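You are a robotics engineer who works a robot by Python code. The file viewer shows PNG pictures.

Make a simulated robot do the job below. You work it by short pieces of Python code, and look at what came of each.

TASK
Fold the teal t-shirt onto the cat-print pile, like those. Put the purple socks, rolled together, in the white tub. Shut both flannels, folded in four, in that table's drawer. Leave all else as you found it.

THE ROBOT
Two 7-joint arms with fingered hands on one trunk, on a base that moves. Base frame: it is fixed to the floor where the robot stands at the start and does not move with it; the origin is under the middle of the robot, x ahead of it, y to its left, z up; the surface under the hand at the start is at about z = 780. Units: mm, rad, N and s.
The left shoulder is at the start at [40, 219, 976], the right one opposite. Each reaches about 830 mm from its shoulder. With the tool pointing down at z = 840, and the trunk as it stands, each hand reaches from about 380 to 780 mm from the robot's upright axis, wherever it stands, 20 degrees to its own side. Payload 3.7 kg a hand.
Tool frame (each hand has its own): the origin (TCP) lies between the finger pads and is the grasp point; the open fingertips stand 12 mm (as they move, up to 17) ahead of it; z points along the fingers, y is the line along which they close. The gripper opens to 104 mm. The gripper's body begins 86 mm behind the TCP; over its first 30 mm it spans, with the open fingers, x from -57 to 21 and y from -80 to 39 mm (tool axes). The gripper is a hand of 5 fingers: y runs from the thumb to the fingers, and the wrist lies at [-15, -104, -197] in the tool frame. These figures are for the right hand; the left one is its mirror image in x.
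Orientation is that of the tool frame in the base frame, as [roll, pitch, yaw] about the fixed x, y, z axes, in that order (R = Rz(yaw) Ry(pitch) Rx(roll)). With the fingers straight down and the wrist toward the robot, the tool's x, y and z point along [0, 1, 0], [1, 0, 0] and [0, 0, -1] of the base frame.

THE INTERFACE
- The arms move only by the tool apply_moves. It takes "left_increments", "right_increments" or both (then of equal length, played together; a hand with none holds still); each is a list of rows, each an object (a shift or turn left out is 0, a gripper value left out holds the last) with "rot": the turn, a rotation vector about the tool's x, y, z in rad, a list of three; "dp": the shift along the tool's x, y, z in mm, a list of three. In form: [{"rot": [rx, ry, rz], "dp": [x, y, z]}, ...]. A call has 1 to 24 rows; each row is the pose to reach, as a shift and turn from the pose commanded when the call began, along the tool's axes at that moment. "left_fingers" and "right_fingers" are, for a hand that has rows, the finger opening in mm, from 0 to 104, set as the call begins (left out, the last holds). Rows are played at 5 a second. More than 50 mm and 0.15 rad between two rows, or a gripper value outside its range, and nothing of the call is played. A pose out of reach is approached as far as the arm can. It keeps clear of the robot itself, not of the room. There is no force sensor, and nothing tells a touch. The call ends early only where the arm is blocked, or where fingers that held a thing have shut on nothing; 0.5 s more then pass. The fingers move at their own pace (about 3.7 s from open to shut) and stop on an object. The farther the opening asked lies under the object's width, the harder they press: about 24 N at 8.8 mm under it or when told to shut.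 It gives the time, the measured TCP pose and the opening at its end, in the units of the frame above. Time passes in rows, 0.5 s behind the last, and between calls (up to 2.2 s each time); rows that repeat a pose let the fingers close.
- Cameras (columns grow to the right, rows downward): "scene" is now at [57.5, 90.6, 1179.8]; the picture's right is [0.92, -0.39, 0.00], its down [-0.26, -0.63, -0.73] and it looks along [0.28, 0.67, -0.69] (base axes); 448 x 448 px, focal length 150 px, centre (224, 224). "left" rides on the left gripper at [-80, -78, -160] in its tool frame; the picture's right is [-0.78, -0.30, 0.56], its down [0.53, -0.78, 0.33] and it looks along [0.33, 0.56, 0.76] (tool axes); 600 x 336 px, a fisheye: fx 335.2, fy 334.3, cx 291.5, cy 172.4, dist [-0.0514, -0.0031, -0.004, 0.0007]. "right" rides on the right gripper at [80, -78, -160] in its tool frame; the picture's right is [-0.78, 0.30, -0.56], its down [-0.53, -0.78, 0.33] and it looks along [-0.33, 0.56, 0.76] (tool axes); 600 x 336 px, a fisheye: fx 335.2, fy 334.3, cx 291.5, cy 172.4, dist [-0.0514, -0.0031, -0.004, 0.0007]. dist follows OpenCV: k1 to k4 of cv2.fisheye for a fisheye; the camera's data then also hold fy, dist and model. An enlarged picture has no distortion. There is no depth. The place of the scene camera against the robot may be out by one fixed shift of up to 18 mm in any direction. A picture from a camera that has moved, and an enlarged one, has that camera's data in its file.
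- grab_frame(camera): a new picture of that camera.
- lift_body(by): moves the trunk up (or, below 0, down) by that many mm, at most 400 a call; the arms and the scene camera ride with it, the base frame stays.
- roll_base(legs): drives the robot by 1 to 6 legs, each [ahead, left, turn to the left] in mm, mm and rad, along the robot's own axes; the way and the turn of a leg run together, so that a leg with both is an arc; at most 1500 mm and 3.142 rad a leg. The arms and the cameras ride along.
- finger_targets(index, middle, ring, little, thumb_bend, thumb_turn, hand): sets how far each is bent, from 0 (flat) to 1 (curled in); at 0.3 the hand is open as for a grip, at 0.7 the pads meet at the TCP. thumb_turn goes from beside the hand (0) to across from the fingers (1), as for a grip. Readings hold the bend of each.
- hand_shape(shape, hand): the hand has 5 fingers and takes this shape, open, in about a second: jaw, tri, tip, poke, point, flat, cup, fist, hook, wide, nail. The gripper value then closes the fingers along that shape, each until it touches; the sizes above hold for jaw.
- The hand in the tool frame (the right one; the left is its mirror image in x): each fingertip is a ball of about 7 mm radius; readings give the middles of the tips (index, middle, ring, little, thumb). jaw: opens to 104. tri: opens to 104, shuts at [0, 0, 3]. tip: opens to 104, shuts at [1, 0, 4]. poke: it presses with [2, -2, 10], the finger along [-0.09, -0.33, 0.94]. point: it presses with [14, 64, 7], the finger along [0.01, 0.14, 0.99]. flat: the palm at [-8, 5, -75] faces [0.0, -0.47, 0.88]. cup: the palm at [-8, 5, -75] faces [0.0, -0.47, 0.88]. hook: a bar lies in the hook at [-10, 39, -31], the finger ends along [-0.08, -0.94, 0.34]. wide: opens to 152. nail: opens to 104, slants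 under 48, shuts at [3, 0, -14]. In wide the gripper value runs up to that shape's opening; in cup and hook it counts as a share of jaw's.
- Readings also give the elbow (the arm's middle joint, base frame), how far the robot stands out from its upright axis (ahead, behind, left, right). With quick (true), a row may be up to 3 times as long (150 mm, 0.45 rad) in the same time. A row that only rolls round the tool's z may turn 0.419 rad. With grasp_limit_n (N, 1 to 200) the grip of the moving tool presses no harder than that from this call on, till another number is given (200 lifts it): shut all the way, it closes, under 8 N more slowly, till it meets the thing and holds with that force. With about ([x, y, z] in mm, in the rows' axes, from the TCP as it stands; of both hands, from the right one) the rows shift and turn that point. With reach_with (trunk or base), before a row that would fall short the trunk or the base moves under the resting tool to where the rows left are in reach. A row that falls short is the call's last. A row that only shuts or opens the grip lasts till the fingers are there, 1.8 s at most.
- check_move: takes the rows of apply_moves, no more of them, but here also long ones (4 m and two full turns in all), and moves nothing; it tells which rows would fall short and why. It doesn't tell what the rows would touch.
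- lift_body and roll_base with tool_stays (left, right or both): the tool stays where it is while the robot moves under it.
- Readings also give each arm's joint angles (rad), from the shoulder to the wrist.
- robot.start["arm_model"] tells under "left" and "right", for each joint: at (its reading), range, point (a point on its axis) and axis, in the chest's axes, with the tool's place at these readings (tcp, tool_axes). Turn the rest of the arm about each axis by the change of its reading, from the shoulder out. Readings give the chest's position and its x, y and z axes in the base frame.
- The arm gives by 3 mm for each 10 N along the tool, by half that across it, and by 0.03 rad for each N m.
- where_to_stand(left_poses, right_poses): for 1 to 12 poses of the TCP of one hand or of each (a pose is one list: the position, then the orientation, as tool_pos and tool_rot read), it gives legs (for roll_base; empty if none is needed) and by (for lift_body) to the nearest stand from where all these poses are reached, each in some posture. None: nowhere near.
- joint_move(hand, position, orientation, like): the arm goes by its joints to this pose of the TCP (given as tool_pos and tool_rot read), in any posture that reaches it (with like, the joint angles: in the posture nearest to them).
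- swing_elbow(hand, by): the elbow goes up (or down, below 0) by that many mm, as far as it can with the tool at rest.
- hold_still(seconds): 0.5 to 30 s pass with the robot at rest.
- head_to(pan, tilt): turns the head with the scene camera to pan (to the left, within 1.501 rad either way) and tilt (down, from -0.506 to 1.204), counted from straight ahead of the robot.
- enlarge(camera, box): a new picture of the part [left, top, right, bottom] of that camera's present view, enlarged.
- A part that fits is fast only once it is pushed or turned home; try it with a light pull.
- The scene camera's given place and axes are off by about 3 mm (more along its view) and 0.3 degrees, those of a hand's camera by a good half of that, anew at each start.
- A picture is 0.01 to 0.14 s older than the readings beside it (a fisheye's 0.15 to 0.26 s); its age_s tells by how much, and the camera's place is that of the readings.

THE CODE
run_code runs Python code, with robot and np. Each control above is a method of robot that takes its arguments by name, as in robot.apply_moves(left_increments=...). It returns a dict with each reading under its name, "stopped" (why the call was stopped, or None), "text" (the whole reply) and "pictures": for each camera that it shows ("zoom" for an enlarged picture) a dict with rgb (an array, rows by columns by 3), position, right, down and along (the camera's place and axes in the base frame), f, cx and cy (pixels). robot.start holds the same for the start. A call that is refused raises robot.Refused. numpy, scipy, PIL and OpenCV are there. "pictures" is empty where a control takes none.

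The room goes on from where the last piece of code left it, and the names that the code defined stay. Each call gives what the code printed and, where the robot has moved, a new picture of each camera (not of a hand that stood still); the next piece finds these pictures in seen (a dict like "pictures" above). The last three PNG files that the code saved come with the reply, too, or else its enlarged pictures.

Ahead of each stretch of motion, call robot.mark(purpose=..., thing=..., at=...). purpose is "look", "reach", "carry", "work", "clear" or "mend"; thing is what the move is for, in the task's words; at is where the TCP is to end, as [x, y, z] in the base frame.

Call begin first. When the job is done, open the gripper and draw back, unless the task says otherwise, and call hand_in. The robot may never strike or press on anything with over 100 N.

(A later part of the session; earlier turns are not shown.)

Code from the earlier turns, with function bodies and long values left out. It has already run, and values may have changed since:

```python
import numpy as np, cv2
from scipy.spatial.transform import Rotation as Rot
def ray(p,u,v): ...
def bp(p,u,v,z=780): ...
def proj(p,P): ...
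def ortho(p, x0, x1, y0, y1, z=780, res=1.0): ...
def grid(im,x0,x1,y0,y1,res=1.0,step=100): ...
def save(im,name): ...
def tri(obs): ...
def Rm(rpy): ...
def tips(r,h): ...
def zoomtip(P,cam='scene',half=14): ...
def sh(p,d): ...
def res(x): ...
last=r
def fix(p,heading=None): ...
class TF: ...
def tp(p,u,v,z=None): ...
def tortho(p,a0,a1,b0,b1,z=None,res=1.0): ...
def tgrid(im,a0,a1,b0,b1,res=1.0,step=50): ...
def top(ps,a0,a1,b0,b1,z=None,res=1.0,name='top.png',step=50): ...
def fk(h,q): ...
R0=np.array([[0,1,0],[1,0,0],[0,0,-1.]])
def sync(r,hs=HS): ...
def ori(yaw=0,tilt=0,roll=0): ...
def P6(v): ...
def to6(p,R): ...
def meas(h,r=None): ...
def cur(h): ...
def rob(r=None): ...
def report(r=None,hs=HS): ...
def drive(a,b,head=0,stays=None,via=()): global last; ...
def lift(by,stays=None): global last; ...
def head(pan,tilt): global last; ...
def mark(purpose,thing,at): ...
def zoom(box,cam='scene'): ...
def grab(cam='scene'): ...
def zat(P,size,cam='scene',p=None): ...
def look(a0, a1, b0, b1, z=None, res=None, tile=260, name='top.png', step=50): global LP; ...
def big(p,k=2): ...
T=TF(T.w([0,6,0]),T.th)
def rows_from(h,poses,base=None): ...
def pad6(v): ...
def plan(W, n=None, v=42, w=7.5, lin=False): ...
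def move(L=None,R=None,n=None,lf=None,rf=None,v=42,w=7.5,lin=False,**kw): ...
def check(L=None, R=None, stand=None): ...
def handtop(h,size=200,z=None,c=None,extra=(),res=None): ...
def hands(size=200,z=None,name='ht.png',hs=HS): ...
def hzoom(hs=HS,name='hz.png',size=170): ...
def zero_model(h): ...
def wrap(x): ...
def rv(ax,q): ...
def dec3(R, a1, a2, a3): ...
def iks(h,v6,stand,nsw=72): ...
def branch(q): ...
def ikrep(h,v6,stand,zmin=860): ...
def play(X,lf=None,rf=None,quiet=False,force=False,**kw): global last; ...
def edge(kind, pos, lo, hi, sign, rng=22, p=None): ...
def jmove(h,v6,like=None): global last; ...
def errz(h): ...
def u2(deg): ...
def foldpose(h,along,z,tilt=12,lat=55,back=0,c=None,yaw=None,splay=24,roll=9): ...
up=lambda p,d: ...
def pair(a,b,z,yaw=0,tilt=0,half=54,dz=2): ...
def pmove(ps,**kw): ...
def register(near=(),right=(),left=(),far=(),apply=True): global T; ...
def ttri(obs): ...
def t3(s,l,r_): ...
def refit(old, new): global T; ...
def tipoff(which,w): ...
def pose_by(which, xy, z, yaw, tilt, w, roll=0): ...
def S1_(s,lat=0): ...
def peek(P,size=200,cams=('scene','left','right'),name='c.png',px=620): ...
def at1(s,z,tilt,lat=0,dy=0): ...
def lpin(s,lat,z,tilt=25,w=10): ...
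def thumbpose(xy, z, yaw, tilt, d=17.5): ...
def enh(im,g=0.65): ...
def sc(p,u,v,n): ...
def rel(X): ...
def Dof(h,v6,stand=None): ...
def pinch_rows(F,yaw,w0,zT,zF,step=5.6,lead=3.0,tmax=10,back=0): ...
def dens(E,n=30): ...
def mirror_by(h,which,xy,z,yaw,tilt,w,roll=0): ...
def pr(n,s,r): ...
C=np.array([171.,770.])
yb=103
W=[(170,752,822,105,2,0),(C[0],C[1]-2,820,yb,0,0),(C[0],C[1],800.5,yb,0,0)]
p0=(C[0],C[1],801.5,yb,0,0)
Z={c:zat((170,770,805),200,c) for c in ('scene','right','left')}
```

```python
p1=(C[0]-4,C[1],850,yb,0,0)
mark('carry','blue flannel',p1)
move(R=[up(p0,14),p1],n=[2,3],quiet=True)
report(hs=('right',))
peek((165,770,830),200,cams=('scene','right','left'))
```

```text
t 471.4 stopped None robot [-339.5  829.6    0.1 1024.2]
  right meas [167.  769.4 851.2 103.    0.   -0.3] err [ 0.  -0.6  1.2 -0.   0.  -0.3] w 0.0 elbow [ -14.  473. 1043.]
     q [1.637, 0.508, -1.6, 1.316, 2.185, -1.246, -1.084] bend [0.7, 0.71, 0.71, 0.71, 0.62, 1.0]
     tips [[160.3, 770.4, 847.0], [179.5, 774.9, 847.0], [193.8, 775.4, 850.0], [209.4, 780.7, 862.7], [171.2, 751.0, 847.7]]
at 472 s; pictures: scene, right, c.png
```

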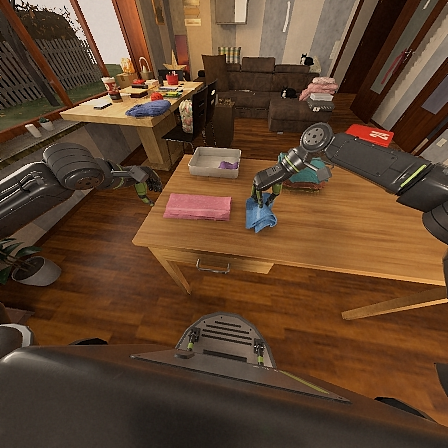

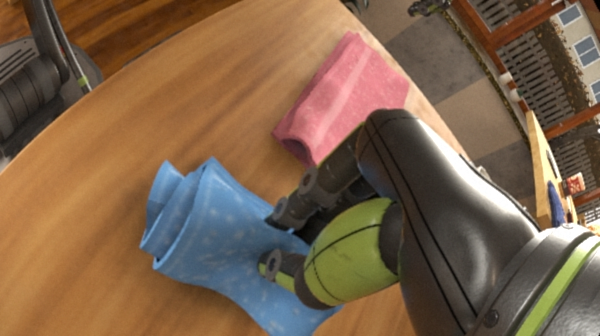

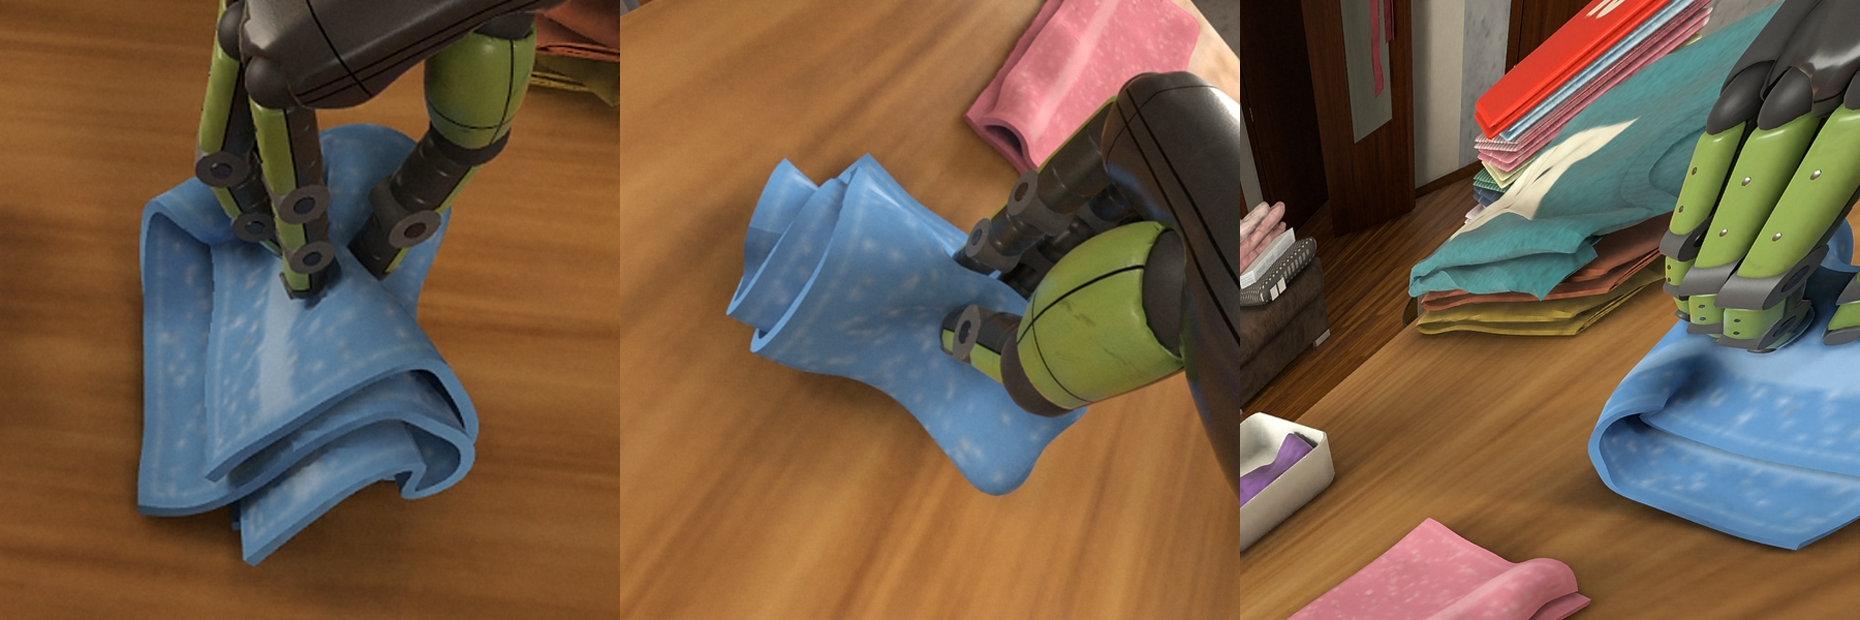

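```python
def hookpose(a,b,z,tilt,yaw=0):
    R=Rot.from_euler('ZYX',[np.radians(yaw),-np.radians(tilt),0]).as_matrix()@R0
    p=np.array([a,b,z])-R@np.array([15,39,-31.]); return (p[0],p[1],p[2],yaw,tilt,0)
print(np.round(hookpose(-35,912,728,50)))
print({k:last[k] for k in last if 'out' in k or 'stands' in k})
for st in [(-470,700,0,1024),(-520,760,0,1024),(-560,830,0,1024),(-620,830,0,1024)]:
    print(st)
    for t in (35,50):
        for a in (-35,-235):
            ikrep('left',hookpose(a,912,728,t),st,zmin=0)
```

```text
[-36. 897. 678.   0.  50.   0.]
{"right joints allow a turn about the tool's z of": [4.014, -1.745], 'stands out': [600.0, 410.0, 590.0, 420.0]}
(-470, 700, 0, 1024)
left [-49, 897, 680, 0, 35, 0] D=304  | N+ m=0.39 q=[0.1, 0.9, -1.0, 2.2, 2.5, 1.1, -1.6] | N- m=1.03 q=[-0.1, 0.8, -0.7, 2.2, -0.7, -1.0, 1.4]
left [-249, 897, 680, 0, 35, 0] D=243  | N+ m=0.65 q=[-0.4, 1.1, -1.2, 2.5, 1.8, 1.4, -1.4] | N- m=0.65 q=[-0.4, 1.1, -1.2, 2.5, -1.4, -1.4, 1.8]
left [-36, 897, 678, 0, 50, 0] D=347  | N+ m=0.93 q=[-0.2, 0.7, -0.6, 2.1, 1.9, 0.8, -1.5] | N- m=1.06 q=[-0.1, 0.8, -0.8, 2.1, -1.2, -0.9, 1.7]
left [-236, 897, 678, 0, 50, 0] D=301  | N+ m=0.66 q=[-0.5, 1.0, -1.1, 2.2, 1.4, 1.3, -1.2] | N- m=0.66 q=[-0.5, 1.0, -1.1, 2.2, -1.7, -1.3, 1.9]
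(-520, 760, 0, 1024)
left [-49, 897, 680, 0, 35, 0] D=342  | N+ m=0.32 q=[0.1, 0.6, -0.8, 2.1, 2.5, 1.0, -2.0] | N- m=0.96 q=[0.2, 0.6, -0.8, 2.1, -0.6, -1.0, 1.2]
left [-249, 897, 680, 0, 35, 0] D=253  | N+ m=0.78 q=[-0.4, 0.8, -1.0, 2.4, 1.9, 1.2, -1.7] | N- m=0.78 q=[-0.4, 0.8, -1.0, 2.4, -1.2, -1.2, 1.4]
left [-36, 897, 678, 0, 50, 0] D=381  | N+ m=0.85 q=[-0.0, 0.5, -0.7, 1.9, 2.0, 0.8, -1.7] | N- m=1.02 q=[0.2, 0.6, -1.0, 1.9, -1.1, -1.0, 1.6]
left [-236, 897, 678, 0, 50, 0] D=308  | N+ m=0.76 q=[-0.3, 0.8, -1.1, 2.2, 1.6, 1.2, -1.4] | N- m=0.76 q=[-0.3, 0.8, -1.1, 2.2, -1.6, -1.2, 1.7]
(-560, 830, 0, 1024)
left [-49, 897, 680, 0, 35, 0] D=389  | N+ m=0.38 q=[0.1, 0.2, -0.6, 1.9, 2.5, 0.9, -2.3] | N- m=0.83 q=[0.4, 0.4, -1.0, 1.9, -0.6, -1.2, 1.3]
left [-249, 897, 680, 0, 35, 0] D=287  | N+ m=0.83 q=[-0.3, 0.4, -1.0, 2.3, 2.0, 1.2, -2.0] | N- m=0.83 q=[-0.3, 0.4, -1.0, 2.3, -1.1, -1.2, 1.2]
left [-36, 897, 678, 0, 50, 0] D=423  | N+ m=0.77 q=[0.3, 0.4, -1.0, 1.7, 2.1, 1.0, -1.6] | N- m=0.86 q=[0.5, 0.5, -1.2, 1.7, -1.0, -1.1, 1.6]
left [-236, 897, 678, 0, 50, 0] D=335  | N+ m=0.86 q=[-0.3, 0.5, -1.0, 2.1, 1.6, 1.1, -1.6] | N- m=0.86 q=[-0.3, 0.5, -1.0, 2.1, -1.5, -1.1, 1.5]
(-620, 830, 0, 1024)
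left [-49, 897, 680, 0, 35, 0] D=433  | N+ m=0.31 q=[0.2, 0.1, -0.5, 1.7, 2.6, 0.8, -2.4] | N- m=0.86 q=[0.7, 0.5, -1.3, 1.7, -0.4, -1.1, 1.5]
left [-249, 897, 680, 0, 35, 0] D=308  | N+ m=0.68 q=[-0.2, 0.3, -0.8, 2.2, 2.2, 1.0, -2.1] | N- m=0.80 q=[-0.1, 0.4, -0.9, 2.2, -0.9, -1.2, 1.1]
left [-36, 897, 678, 0, 50, 0] D=463  | N+ m=0.71 q=[0.4, 0.3, -0.9, 1.6, 2.1, 0.9, -1.6] | N- m=0.84 q=[0.8, 0.4, -1.5, 1.6, -0.8, -1.2, 1.8]
left [-236, 897, 678, 0, 50, 0] D=352  | N+ m=0.87 q=[-0.1, 0.5, -1.1, 2.0, 1.8, 1.1, -1.6] | N- m=0.87 q=[-0.1, 0.5, -1.1, 2.0, -1.3, -1.1, 1.5]
at 472 s; pictures: none, as the robot has not moved
```

```python
peek((-20,912,728),420,cams=('scene','left','right'))
peek((-20,912,728),150,cams=('scene',),name='d.png',px=900)
```

```text
at 472 s; pictures: c.png, d.png
```

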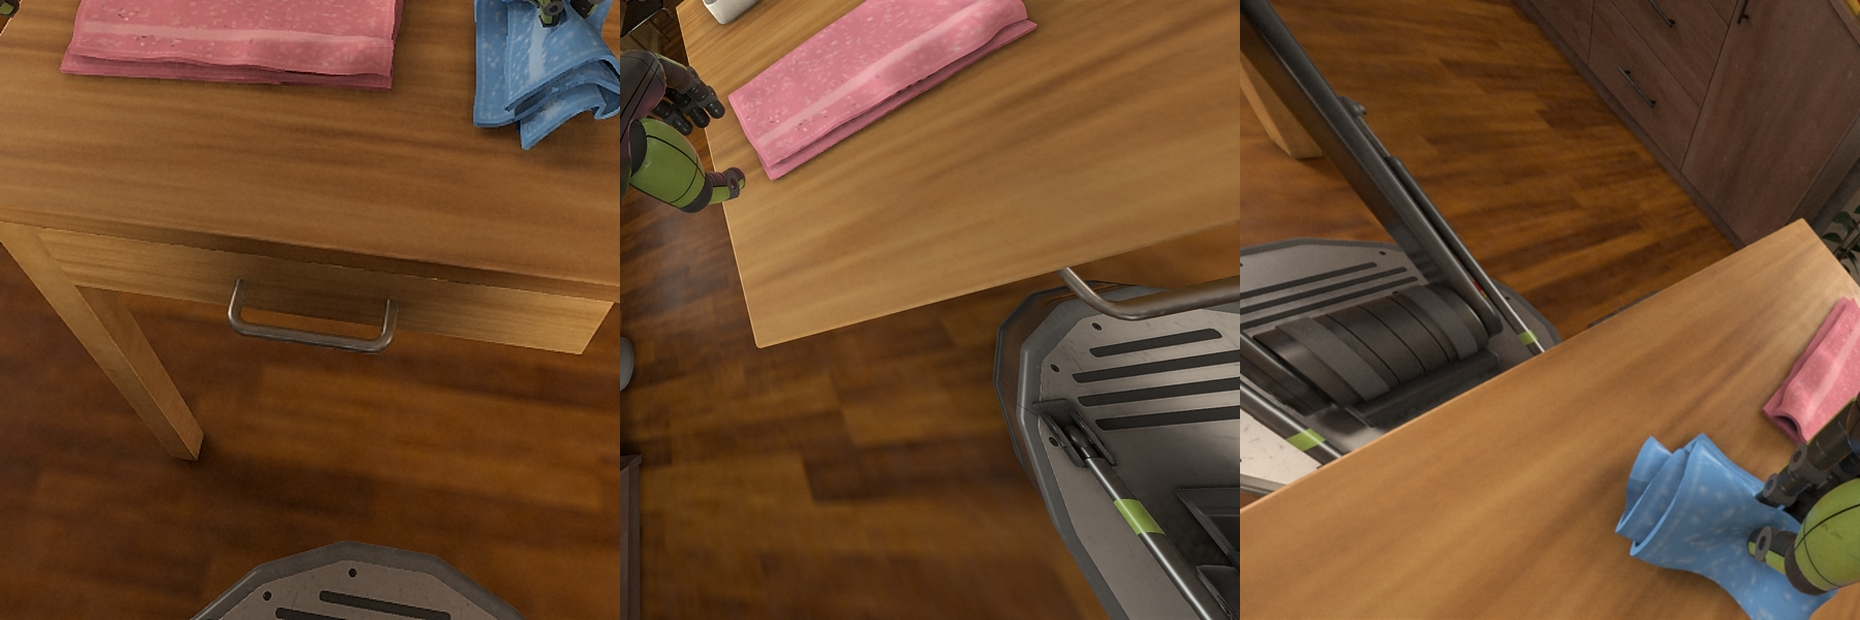

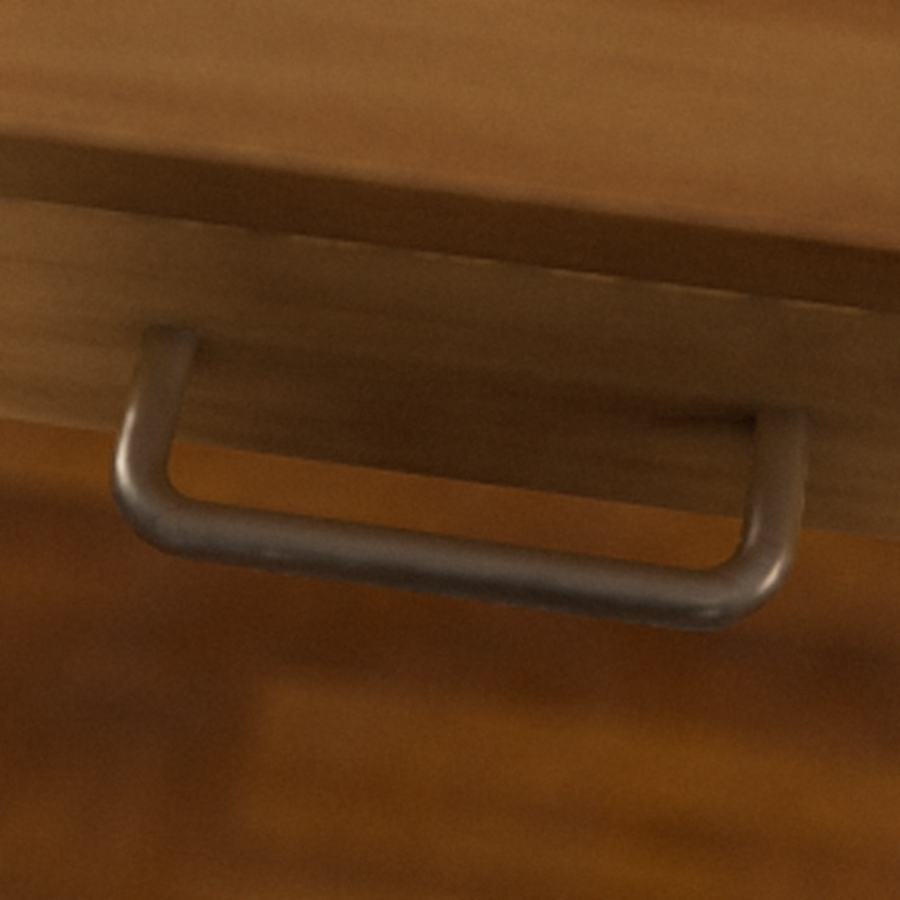

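```python
pr_=grab('right')
zb=zoom([0,0,336,336],'right')
save(cv2.resize(zb['rgb'],(900,900),interpolation=cv2.INTER_CUBIC),'c.png')
save(cv2.resize(pr_['rgb'],(1500,840),interpolation=cv2.INTER_CUBIC),'d.png')
```

```text
at 472 s; pictures: c.png, d.png
```

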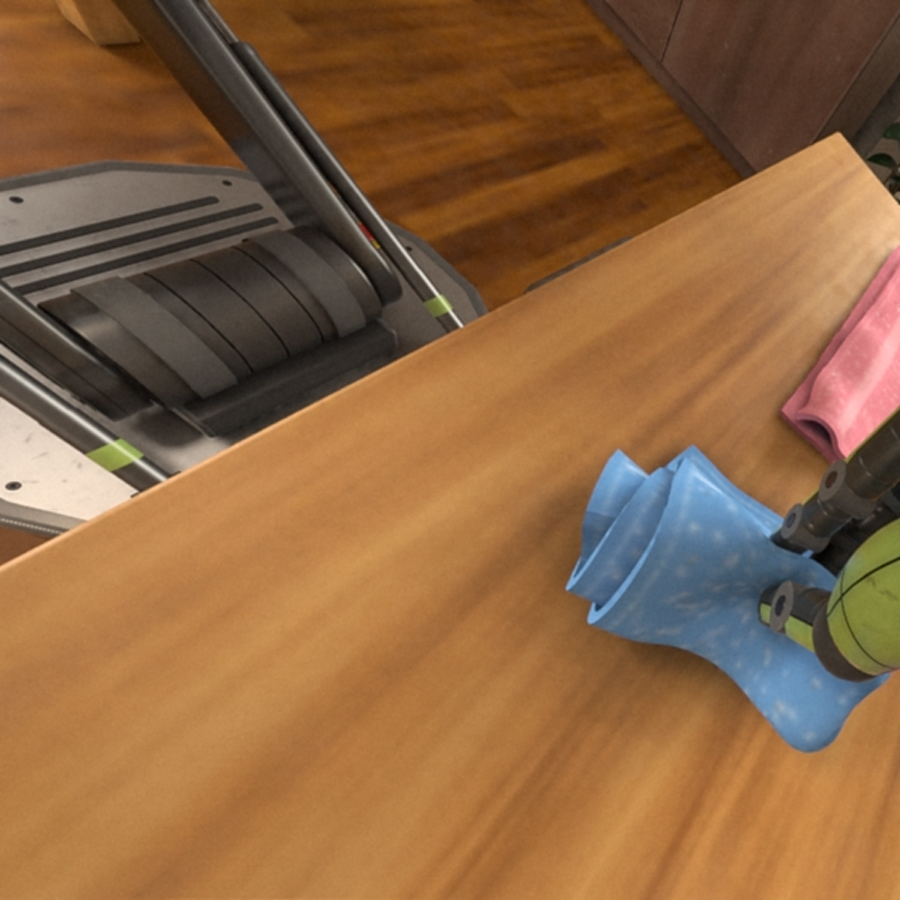

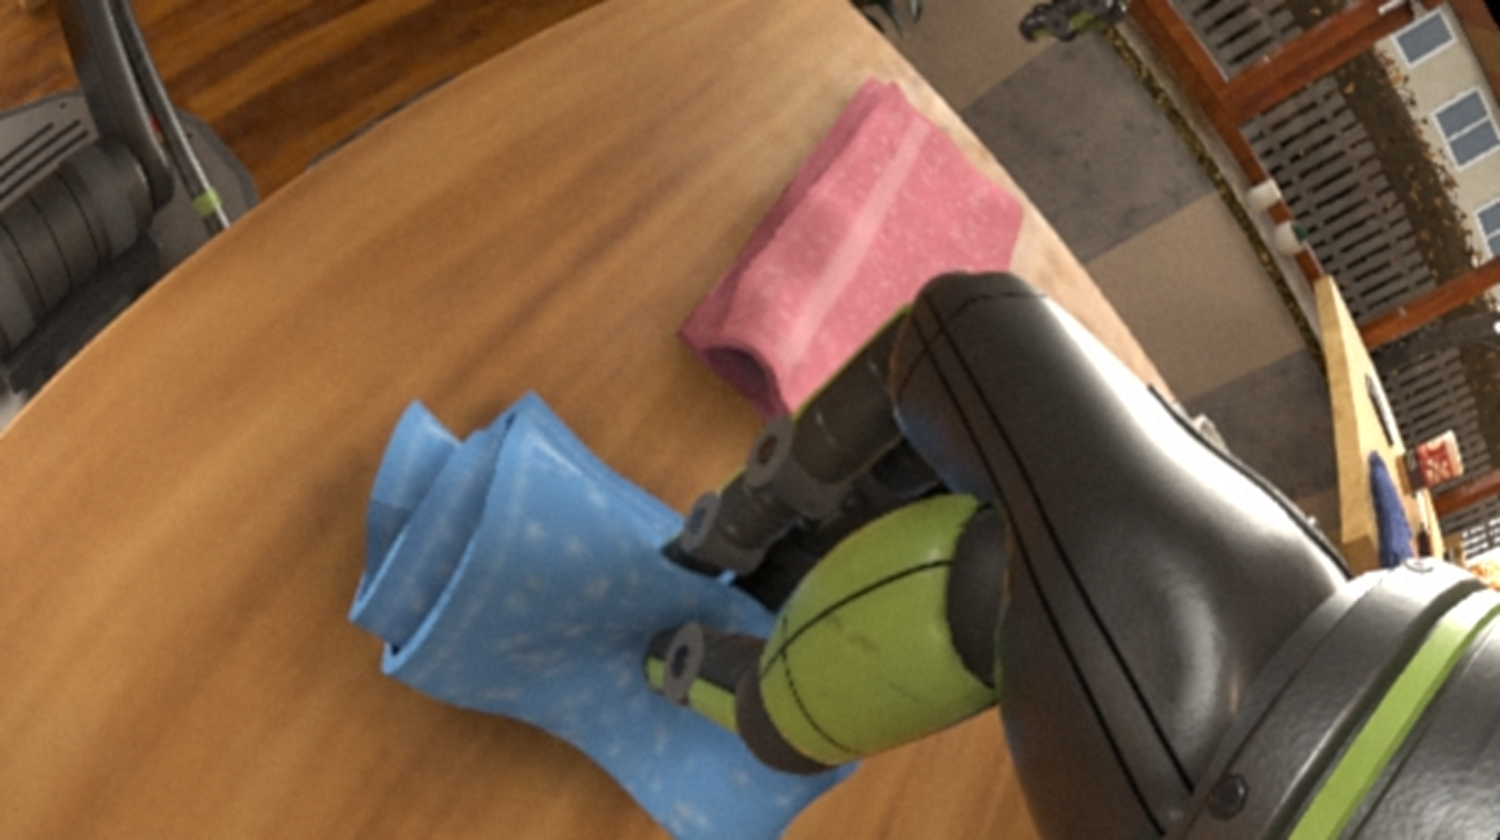

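```python
for n,(u,v) in dict(leg1=(100,46),leg2=(140,42),leg3=(58,8),cab1=(590,10),cab2=(660,85),cab3=(745,178)).items():
    print(n,tp(*sc(zb,u,v,900),0))
print('base rear',tp(*sc(zb,105,162,900),200))
zc=zat((-1100,900,300),2600,'right')
save(cv2.resize(zc['rgb'],(1000,1000),interpolation=cv2.INTER_CUBIC),'c.png')
zd=zoom([0,0,120,120],'right')
save(cv2.resize(zd['rgb'],(900,900),interpolation=cv2.INTER_CUBIC),'d.png')
print(T.t(zd['position']))
```

```text
leg1 [-1002.4  1061.      0. ]
leg2 [-1004.6  1111.8     0. ]
leg3 [-1071.6  1061.9     0. ]
cab1 [-1008.8  2138.1     0. ]
cab2 [-743.7 2155.3    0. ]
cab3 [-382.8 2171.1    0. ]
base rear [-631.  880.  200.]
[ 106.82239974  675.18004894 1010.5       ]
at 472 s; pictures: c.png, d.png
```

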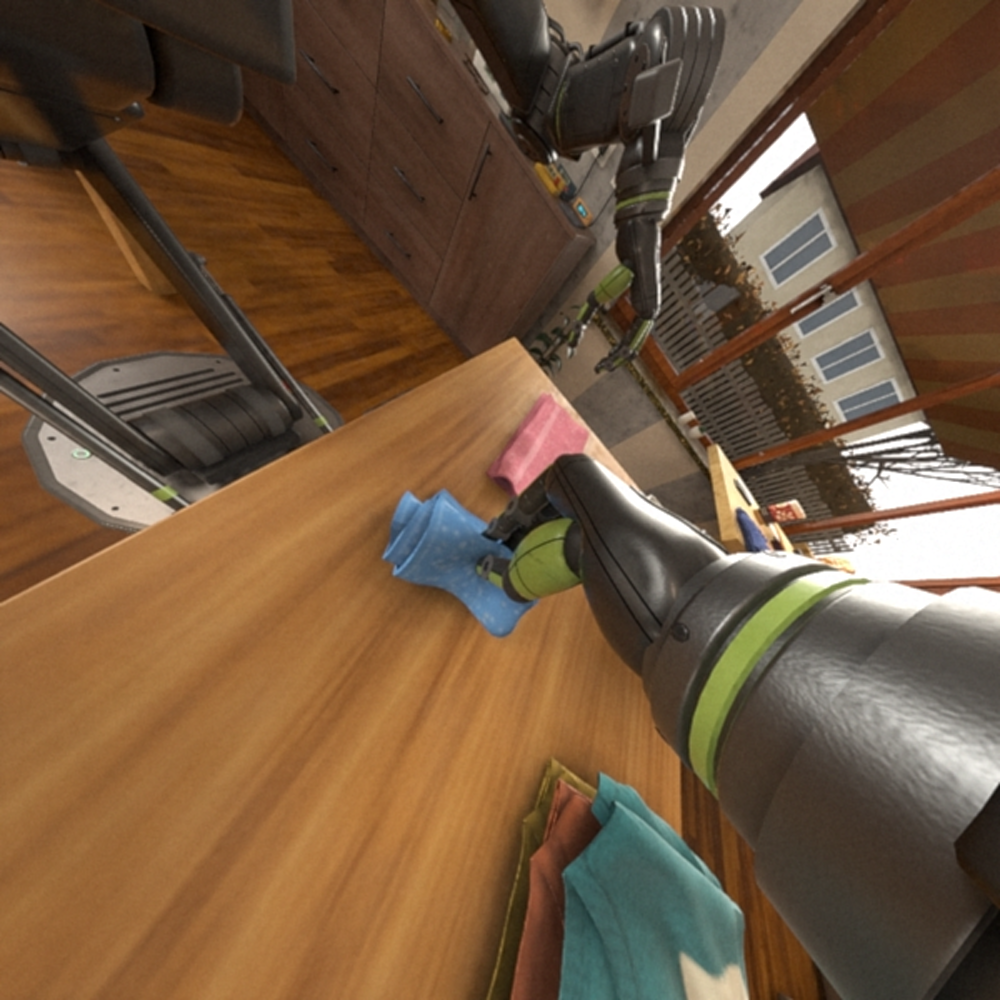

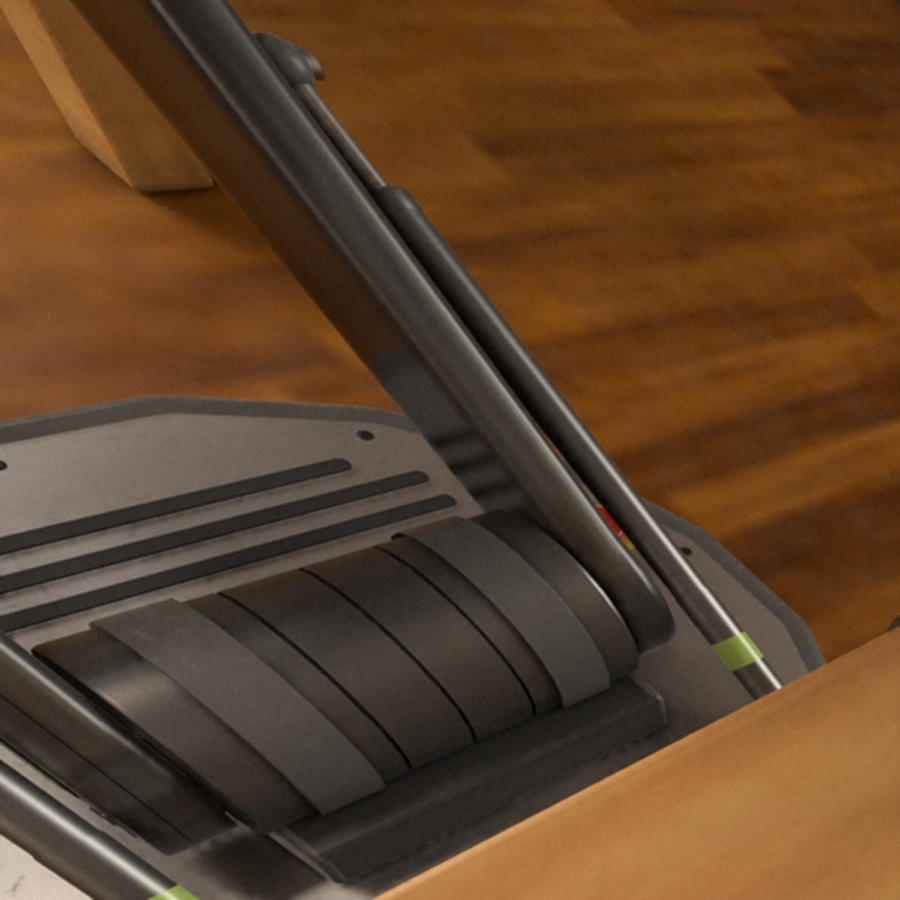

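```python
for st in [(-420,830,0,1024),(-470,830,0,1024),(-470,760,0,1024),(-420,740,0,1024),(-500,790,0,1024)]:
    for t in (50,):
        print('=====',st,t)
        c0=cur('left'); 
        Wp=[hookpose(-70,960,830,30),hookpose(-35,912,770,t),hookpose(-35,912,728,t),hookpose(-100,912,728,t),hookpose(-170,912,728,t),hookpose(-235,912,728,t)]
        import io,contextlib
        with contextlib.redirect_stdout(io.StringIO()) as f: c=check(L=Wp,stand=st)
        print('\n'.join(l for l in c['text'].split('\n') if 'fingertips' not in l)[:500])
```

```text
===== (-420, 830, 0, 1024) 50
left hand would fall short: row 1, 2, 3, 4, 5, 6 (row 1: joint 4 at its end (1 is at the shoulder); short by 160.0 mm and 0.262 rad; the last pose is in reach with the trunk moved by 50.0 mm; with reach_with the robot looks for a place from which the rows are in reach)
===== (-470, 830, 0, 1024) 50
left hand would fall short: row 1, 2 (row 1: joint 4 at its end (1 is at the shoulder); short by 120.0 mm and 0.227 rad; another posture of the arm reaches the last pose; with reach_with the robot looks for a place from which the rows are in reach)
===== (-470, 760, 0, 1024) 50
left hand would fall short: row 1, 2 (row 1: joint 4 at its end (1 is at the shoulder); short by 87.0 mm and 0.209 rad; another posture of the arm reaches the last pose; with reach_with the robot looks for a place from which the rows are in reach)
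===== (-420, 740, 0, 1024) 50
left hand would fall short: row 1, 2, 3, 4, 5, 6 (row 1: joint 4 at its end (1 is at the shoulder); short by 117.0 mm and 0.244 rad; another posture of the arm reaches the last pose; with reach_with the robot looks for a place from which the rows are in reach)
===== (-500, 790, 0, 1024) 50
left hand would fall short: row 1 (row 1: joint 4 at its end (1 is at the shoulder); short by 68.0 mm and 0.157 rad; another posture of the arm reaches the last pose; with reach_with the robot looks for a place from which the rows are in reach)
at 472 s; pictures: scene
```

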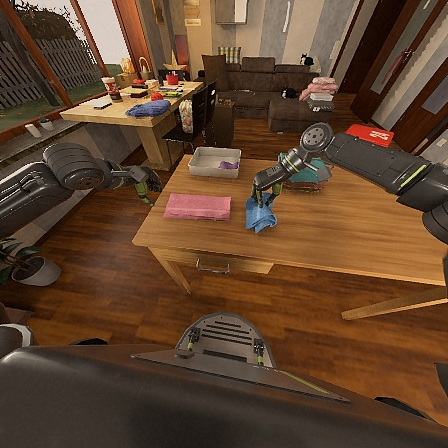

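```python
def wrist(h,v6):
    p,R=P6(v6); return T.t(p+R@np.array([15 if h=='left' else -15,-104,-197.])).round()
def qcheck(**k):
    with contextlib.redirect_stdout(io.StringIO()) as f: c=check(**k)
    print('\n'.join(l for l in c['text'].split('\n') if 'fingertips' not in l)[:420])
for st in [(-405,830,0,1100),(-405,830,0,1130),(-420,800,0,1100),(-400,790,0,1120)]:
    print('=====',st)
    Wp=[(60,1040,900,0,35,0),hookpose(-10,960,860,52),hookpose(-35,912,780,50),hookpose(-35,912,728,50),hookpose(-100,912,728,50),hookpose(-170,912,728,50),hookpose(-235,912,728,50),hookpose(-235,912,775,50),hookpose(-150,960,830,50),(20,1030,900,-20,30,0)]
    print([Dof('left',p,st) for p in Wp], 'pink',Dof('left',(187,1010,795,-86,0,0),st))
    qcheck(L=Wp,stand=st)
```

```text
===== (-405, 830, 0, 1100)
[247, 299, 368, 414, 402, 400, 409, 366, 287, 236] pink 574
left hand would fall short: row 10 (row 10: joint 4 at its end (1 is at the shoulder); short by 163.0 mm and 0.349 rad; another posture of the arm reaches the last pose; with reach_with the robot looks for a place from which the rows are in reach)
===== (-405, 830, 0, 1130)
[261, 324, 394, 442, 430, 428, 437, 393, 316, 248] pink 580
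left hand would fall short: row 10 (row 10: joint 4 at its end (1 is at the shoulder); short by 113.0 mm and 0.244 rad; another posture of the arm reaches the last pose; with reach_with the robot looks for a place from which the rows are in reach)
===== (-420, 800, 0, 1100)
[263, 298, 363, 410, 395, 390, 397, 353, 279, 258] pink 593
left hand would fall short: row 10 (row 10: joint 4 at its end (1 is at the shoulder); short by 163.0 mm and 0.349 rad; another posture of the arm reaches the last pose; with reach_with the robot looks for a place from which the rows are in reach)
===== (-400, 790, 0, 1120)
[256, 305, 372, 420, 409, 408, 417, 373, 297, 252] pink 579
left hand would fall short: row 10 (row 10: joint 4 at its end (1 is at the shoulder); short by 136.0 mm and 0.297 rad; another posture of the arm reaches the last pose; with reach_with the robot looks for a place from which the rows are in reach)
at 472 s; pictures: scene
```

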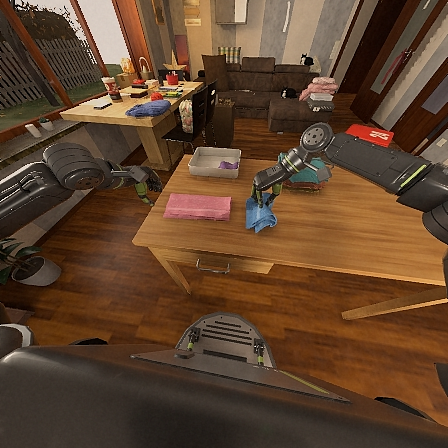

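```python
mark('reach','drawer',hookpose(-35,912,728,50))
lift(96)
drive(-400,830,0)
last=robot.hand_shape(shape='hook',hand='left')
report()
for h in ('left',):
    p,R=np.array(last[h+'_tool_pos']),Rot.from_euler('xyz',last[h+'_tool_rot']).as_matrix()
    print(((tips(last,h)-p)@R).round(1))
print(last['stands out'])
peek(cur('left')[:3]+np.array([0,0,40]),220,cams=('scene','left','right'))
```

```text
t 476.9 stopped None robot [-401.2  827.    -0.2 1119.3]
  left meas [  57.5 1117.7  976.     0.     8.    -2.9] err [ 0.6  0.1 -0.1  0.   0.   0. ] w 40.0 elbow [-266. 1347. 1072.]
     q [0.963, 1.278, -0.74, 2.238, 1.014, -1.318, 0.895] bend [0.59, 0.5, 0.54, 0.61, 0.76, 0.19]
     tips [[87.9, 1110.9, 997.8], [94.8, 1129.0, 989.5], [89.4, 1146.6, 992.1], [80.7, 1166.1, 1004.3], [99.5, 1071.7, 1027.0]]
  right meas [106.7 770.9 946.4 103.2  -0.   -0.2] err [ 0.5  0.  -0.2  0.  -0.   0.1] w 0.0 elbow [ -74.  473. 1139.]
     q [1.639, 0.506, -1.602, 1.314, 2.187, -1.246, -1.084] bend [0.7, 0.71, 0.71, 0.71, 0.62, 1.0]
     tips [[100.0, 771.9, 942.2], [119.1, 776.4, 942.2], [133.5, 777.0, 945.2], [149.1, 782.4, 957.9], [111.0, 752.5, 942.9]]
[[ -7.7  33.1 -17. ]
 [ 10.9  38.8  -8.7]
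 [ 28.3  33.8 -13. ]
 [ 47.1  26.9 -27.2]
 [-48.2  48.6 -42.3]]
[600.0, 370.0, 590.0, 420.0]
at 477 s; pictures: scene, right, left, c.png
```

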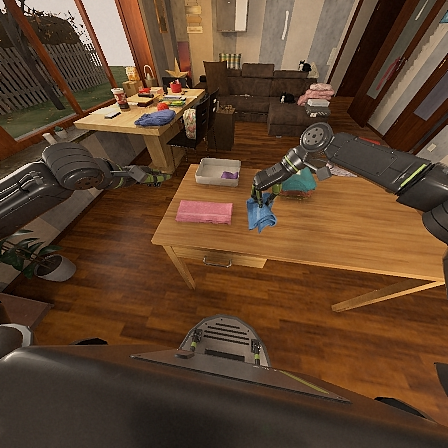

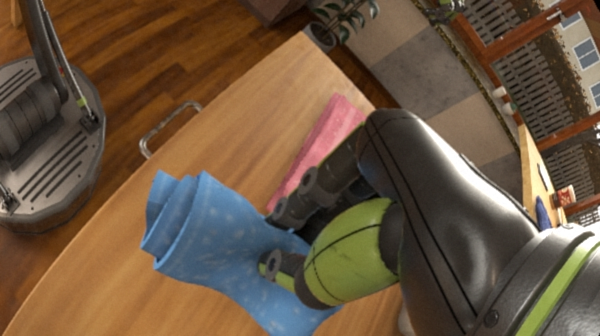

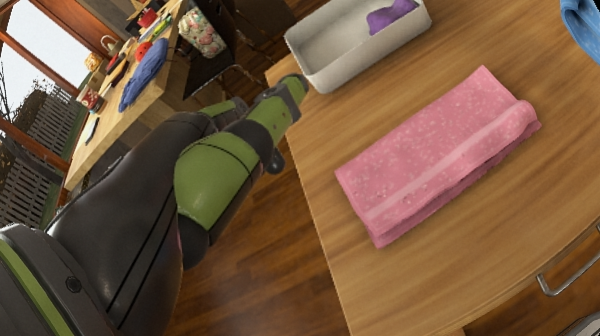

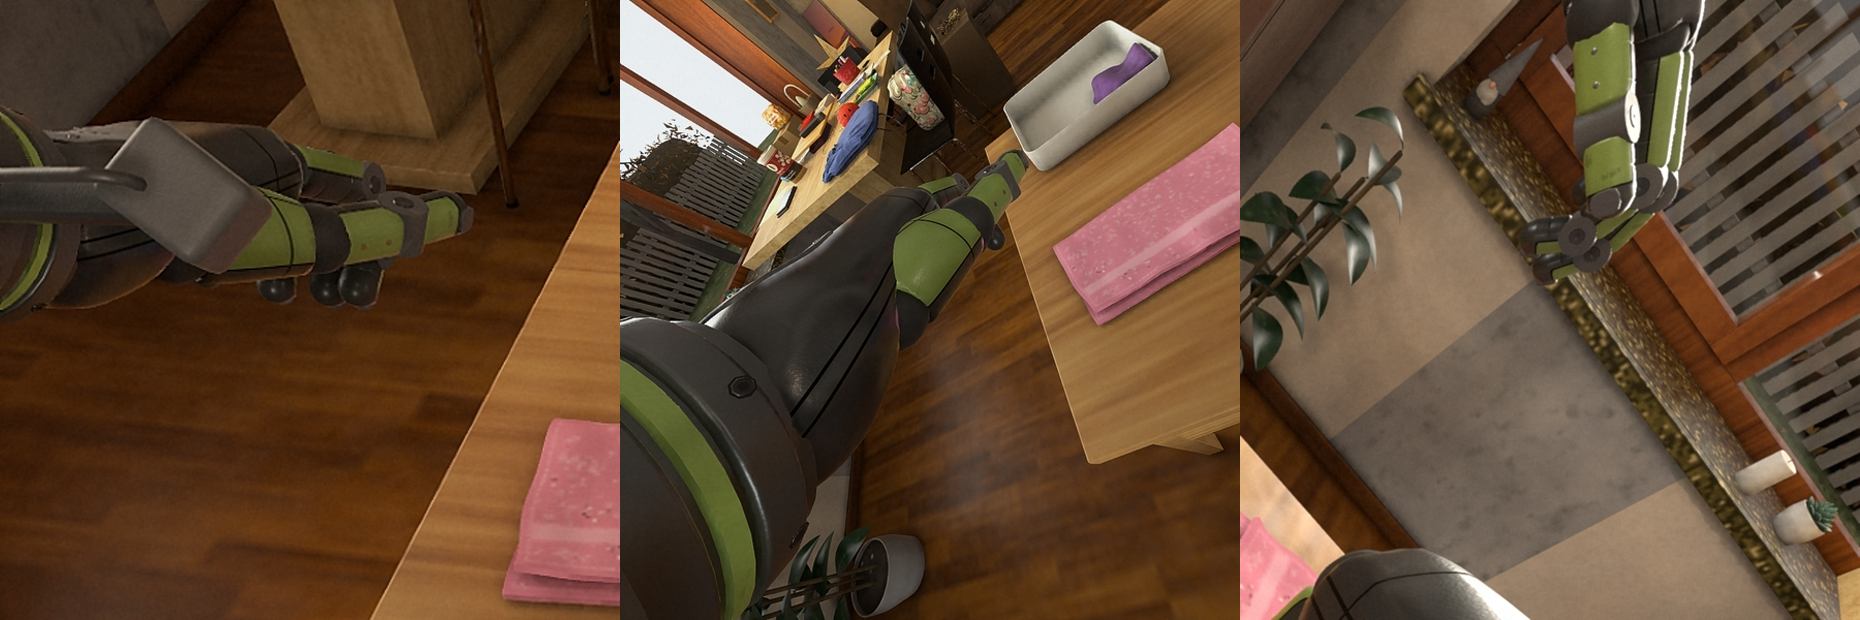

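```python
register(near=[(300,420),(500,640),(1000,1150)],left=[(30,200),(250,380)],far=[(150,300)],apply=False)
Z={c:zat((-20,912,728),170,c) for c in ('scene','left','right')}
save(np.hstack([cv2.resize(Z[c]['rgb'],(660,660),interpolation=cv2.INTER_CUBIC) for c in Z]),'c.png')
for c in Z: print(c,T.t(Z[c]['position']).round())
```

```text
edges [-5.  -7.  -0.5  7.5  7.5  9.5] shift [1.4 7.5] deg 0.27 res [ 4.7  5.7 -3.2 -7.2  0.5 -0.5]
scene [-279.  846. 1307.]
left [ -42. 1045. 1128.]
right [  47.  677. 1106.]
at 477 s; pictures: c.png
```

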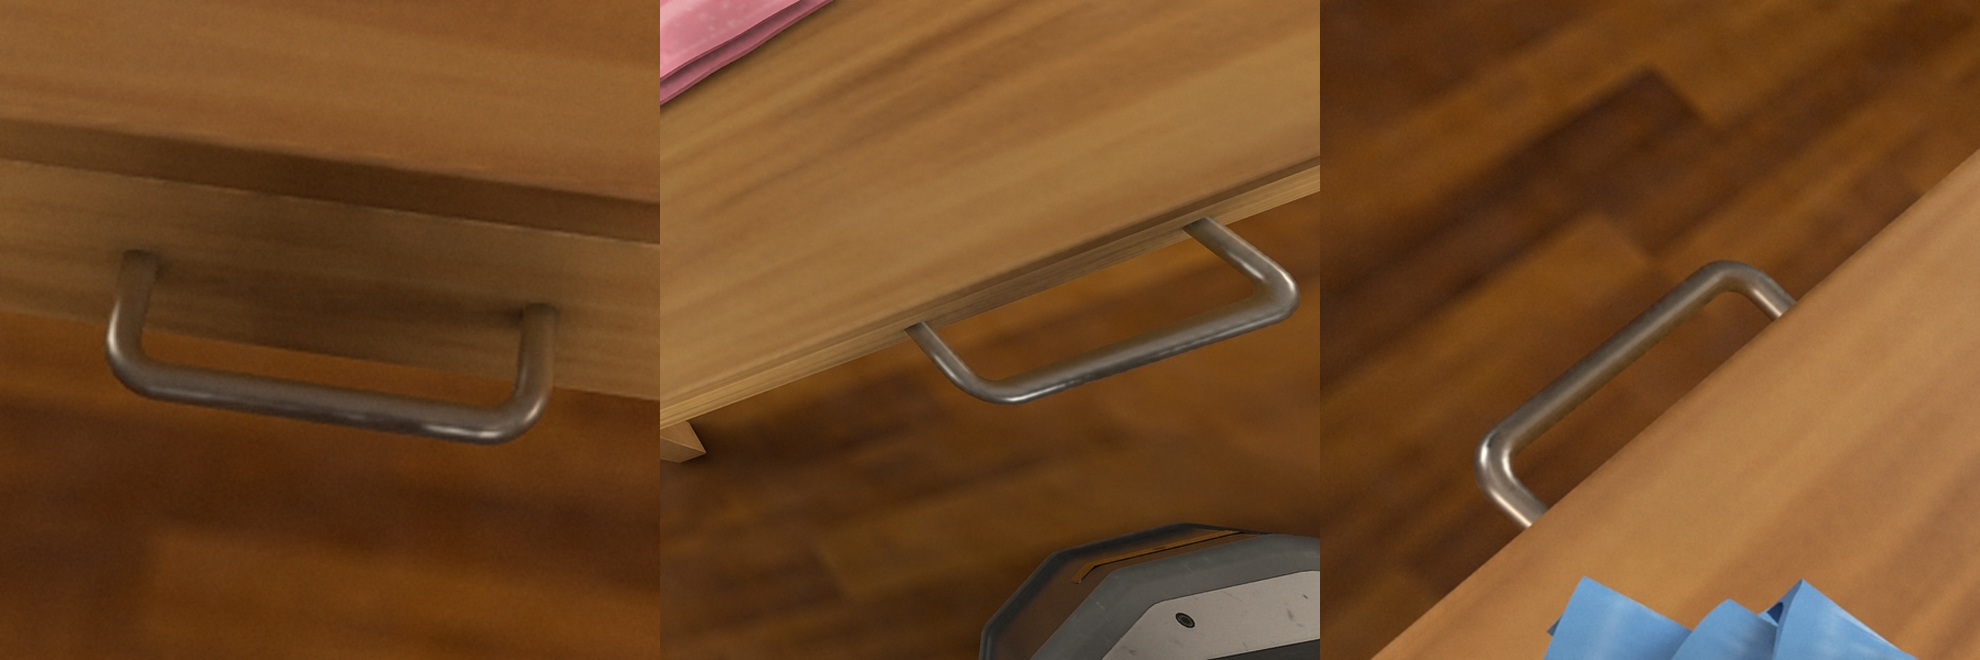

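```python
from scipy.optimize import least_squares
obsH={'scene':dict(L=[(140,262),(130,310),(125,345)],B=[(170,382),(250,395),(330,405),(420,418),(470,425)],R=[(541,315),(539,360),(535,390)]),
 'left':dict(L=[(257,328),(285,360),(310,380)],B=[(380,380),(460,353),(540,326),(600,307)],R=[(535,224),(575,250),(605,272)]),
 'right':dict(B=[(210,413),(280,356),(360,297)],R=[(210,517),(185,493)],L=[(467,310),(445,288)])}
def rayT(p,u,v):
    X=T.t(bp(p,u,v,700)); o=T.t(p['position']); d=X-o; return o,d/np.linalg.norm(d)
def res(x,cams):
    ab,z,b1,b2,sl=x; r=[]
    for c in cams:
        for k,pts in obsH[c].items():
            for (u,v) in pts:
                o,d=rayT(*sc(Z[c],u,v,660))
                P0,e=(np.array([ab,912,z]),np.array([sl,1,0.])) if k=='B' else (np.array([0,b2 if k=='L' else b1,z]),np.array([1,0,0.]))
                n=np.cross(d,e); n/=np.linalg.norm(n); r.append((P0-o)@n)
    return np.array(r)
for cams in (('scene','left','right'),('left','right'),('scene','left'),('scene','right')):
    s=least_squares(res,[-35,728,858,965,0],args=(cams,)); print(cams,s.x.round(2),np.abs(s.fun).max().round(1))
for z in (715,722,728):
    print(z,'roots scene',tp(*sc(Z['scene'],140,260,660),z),tp(*sc(Z['scene'],541,313,660),z),'left',tp(*sc(Z['left'],255,326,660),z),tp(*sc(Z['left'],533,222,660),z))
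    print('   bar scene',tp(*sc(Z['scene'],330,405,660),z),'left',tp(*sc(Z['left'],460,353,660),z),'right',tp(*sc(Z['right'],280,356,660),z))
print('top edge scene',tp(*sc(Z['scene'],330,160,660),781),'left',tp(*sc(Z['left'],400,255,660),781),'right',tp(*sc(Z['right'],400,368,660),781))
```

```text
('scene', 'left', 'right') [-34.21 713.63 853.95 962.21  -0.01] 5.7
('left', 'right') [-35.07 710.49 850.02 959.22  -0.01] 1.7
('scene', 'left') [-36.95 725.51 858.08 963.27  -0.02] 2.6
('scene', 'right') [-32.36 705.85 856.42 966.86   0.  ] 4.5
715 roots scene [ -1.6 967.5 715. ] [ -0.4 859.7 715. ] left [ -3.7 960.6 715. ] [ -2.2 853.1 715. ]
   bar scene [-33.9 910.1 715. ] left [-35.2 909.1 715. ] right [-34.2 898.2 715. ]
722 roots scene [ -4.9 966.  722. ] [ -3.7 859.5 722. ] left [ -4.4 962.  722. ] [ -2.9 856.3 722. ]
   bar scene [-36.8 909.3 722. ] left [-35.4 911.4 722. ] right [-32.7 894.2 722. ]
728 roots scene [ -7.7 964.8 728. ] [ -6.5 859.4 728. ] left [ -4.9 963.2 728. ] [ -3.5 859.1 728. ]
   bar scene [-39.2 908.7 728. ] left [-35.5 913.4 728. ] right [-31.5 890.8 728. ]
top edge scene [  0.6 914.1 781. ] left [ -4.4 920.2 781. ] right [ -0.9 882.  781. ]
at 477 s; pictures: none, as the robot has not moved
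```

```python
Wp=[(85,1035,905,0,40,0),hookpose(0,950,852,57),hookpose(-40,912,806,62),hookpose(-37,903,746,62)]
print([Dof('left',p) for p in Wp])
mark('reach','drawer',hookpose(-35,903,710,62))
move(L=Wp,n=[5,4,3,3],quiet=True)
report(hs=('left',))
Z={c:zat((-25,903,728),150,c) for c in ('scene','left','right')}
save(np.hstack([cv2.resize(Z[c]['rgb'],(660,660),interpolation=cv2.INTER_CUBIC) for c in Z]),'c.png')
```

```text
[272, 343, 400, 458]
t 480.9 stopped None robot [-401.2  827.    -0.2 1119.8]
  left meas [-27.3 888.  696.4  -0.2  61.8   0.1] err [ 0.6  0.  -0.6 -0.2 -0.2  0.1] w 39.8 elbow [-326. 1157.  824.]
     q [0.106, 0.417, -1.365, 1.574, -1.616, -1.382, 1.991] bend [0.6, 0.52, 0.58, 0.67, 0.77, 0.13]
     tips [[-26.7, 880.3, 733.6], [-19.0, 898.5, 734.4], [-26.5, 915.8, 731.5], [-44.8, 933.9, 729.6], [-41.4, 838.0, 758.5]]
at 481 s; pictures: scene, left, c.png
```

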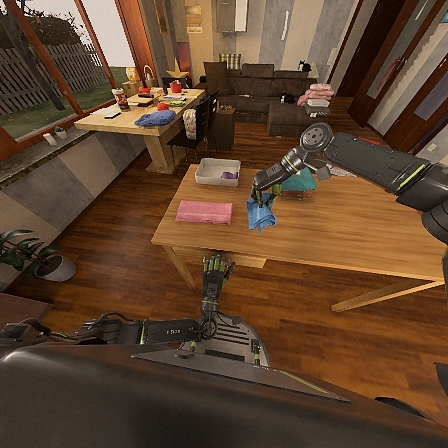

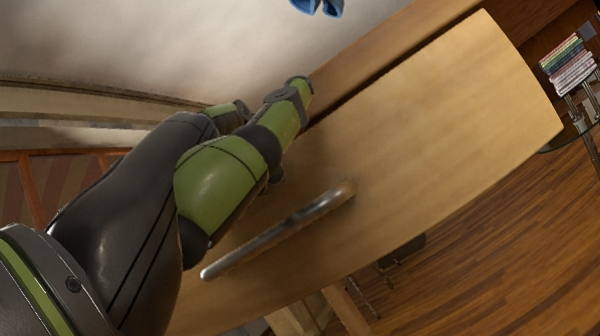

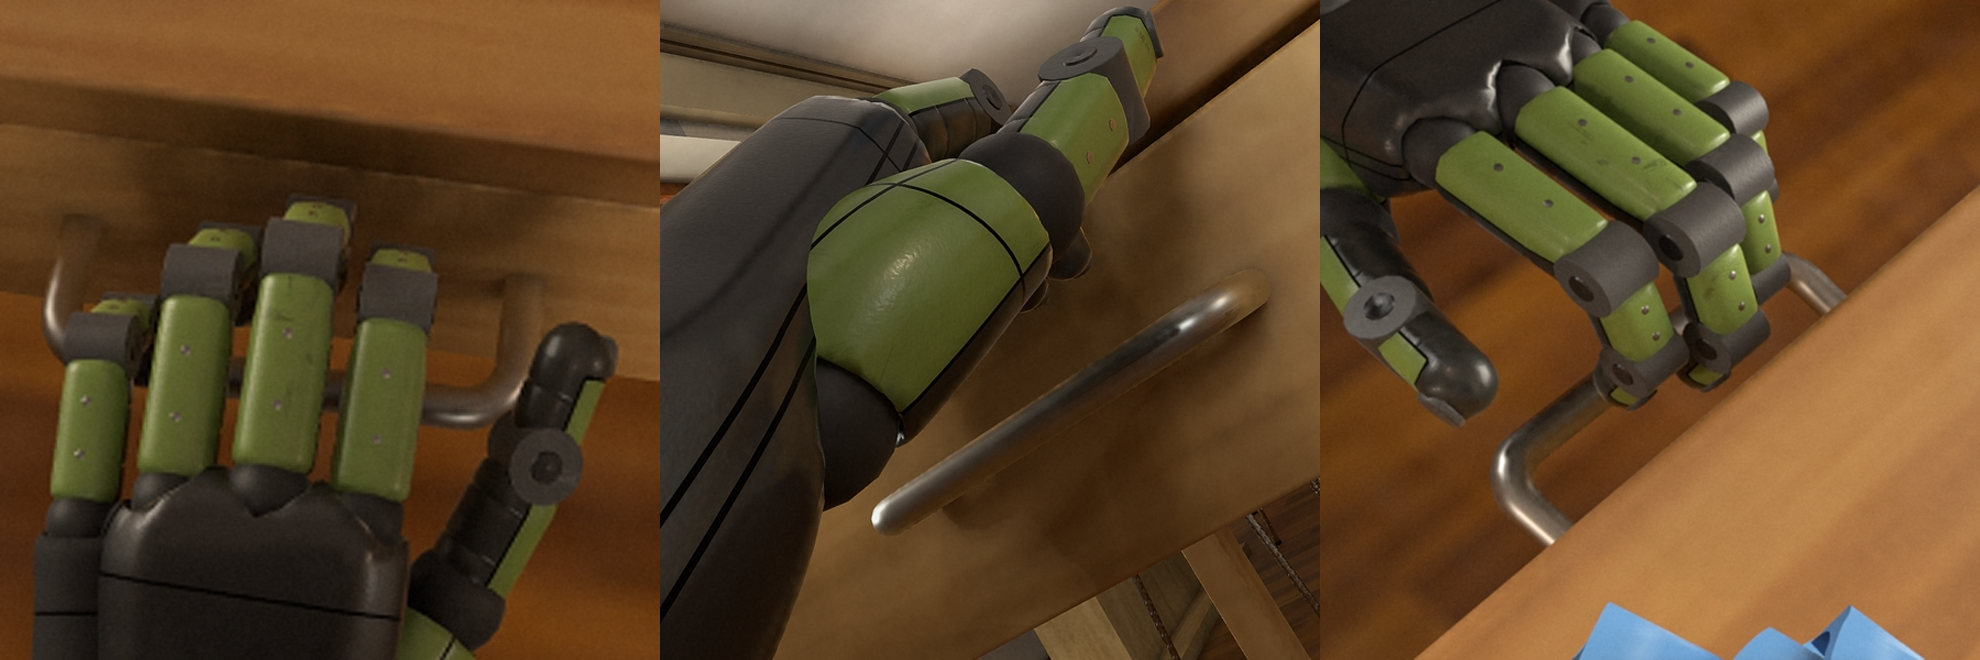

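```python
obsH={'scene':dict(L=[(82,228),(62,290),(56,318)],B=[(236,378),(333,392),(440,410)],R=[(522,290),(520,330),(516,365)]),
 'left':dict(B=[(280,478),(360,425),(450,368),(520,325)],R=[(598,290),(570,302)]),
 'right':dict(B=[(225,428),(265,397)],R=[(225,535),(195,505)],L=[(512,300),(485,275)])}
for cams in (('scene','left','right'),('left','right'),('scene','left')):
    s=least_squares(res,[-35,714,858,965,0],args=(cams,)); print(cams,s.x.round(2),np.abs(s.fun).max().round(1))
print('thumb tip',ttri([sc(Z['scene'],578,358,660),sc(Z['right'],142,385,660)]), ttri([sc(Z['scene'],578,358,660),sc(Z['left'],462,42,660)]))
print('mid DIP',ttri([sc(Z['scene'],322,222,660),sc(Z['right'],420,338,660)]))
print('idx DIP',ttri([sc(Z['scene'],402,272,660),sc(Z['right'],335,365,660)]))
for z in (755,781): print('edge',tp(*sc(Z['right'],400,412,660),z))
print('index tip (told) in right cam',np.array(proj(Z['right'],T.w([-26.7,880.3,733.6]))[0])*660/Z['right']['rgb'].shape[0], 'mid',np.array(proj(Z['right'],T.w([-19,898.5,734.4]))[0])*660/Z['right']['rgb'].shape[0],'thumb',np.array(proj(Z['right'],T.w([-41.4,838,758.5]))[0])*660/Z['right']['rgb'].shape[0])
print(T.t(Z['left']['position']))
```

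```text
('scene', 'left', 'right') [-29.87 702.95 856.77 968.55   0.09] 5.1
('left', 'right') [-35.15 703.56 851.14 964.67  -0.02] 2.0
('scene', 'left') [-29.38 703.49 859.72 970.02   0.01] 2.3
thumb tip (array([-39.1, 842.2, 759.5]), array([3.4, 3.4])) (array([-37.6, 842. , 762.3]), array([3., 3.]))
mid DIP (array([-12.6, 903.8, 753.2]), array([2.6, 2.6]))
idx DIP (array([-20.2, 884.1, 749.5]), array([2.9, 2.9]))
edge [ -3.  881.2 755. ]
edge [  0.6 865.9 781. ]
index tip (told) in right cam [299.62167674 381.47292694] mid [375.27670254 363.22953607] thumb [134.88967978 387.34143471]
[-205.31409699  807.67147284  703.5       ]
at 481 s; pictures: none, as the robot has not moved
```

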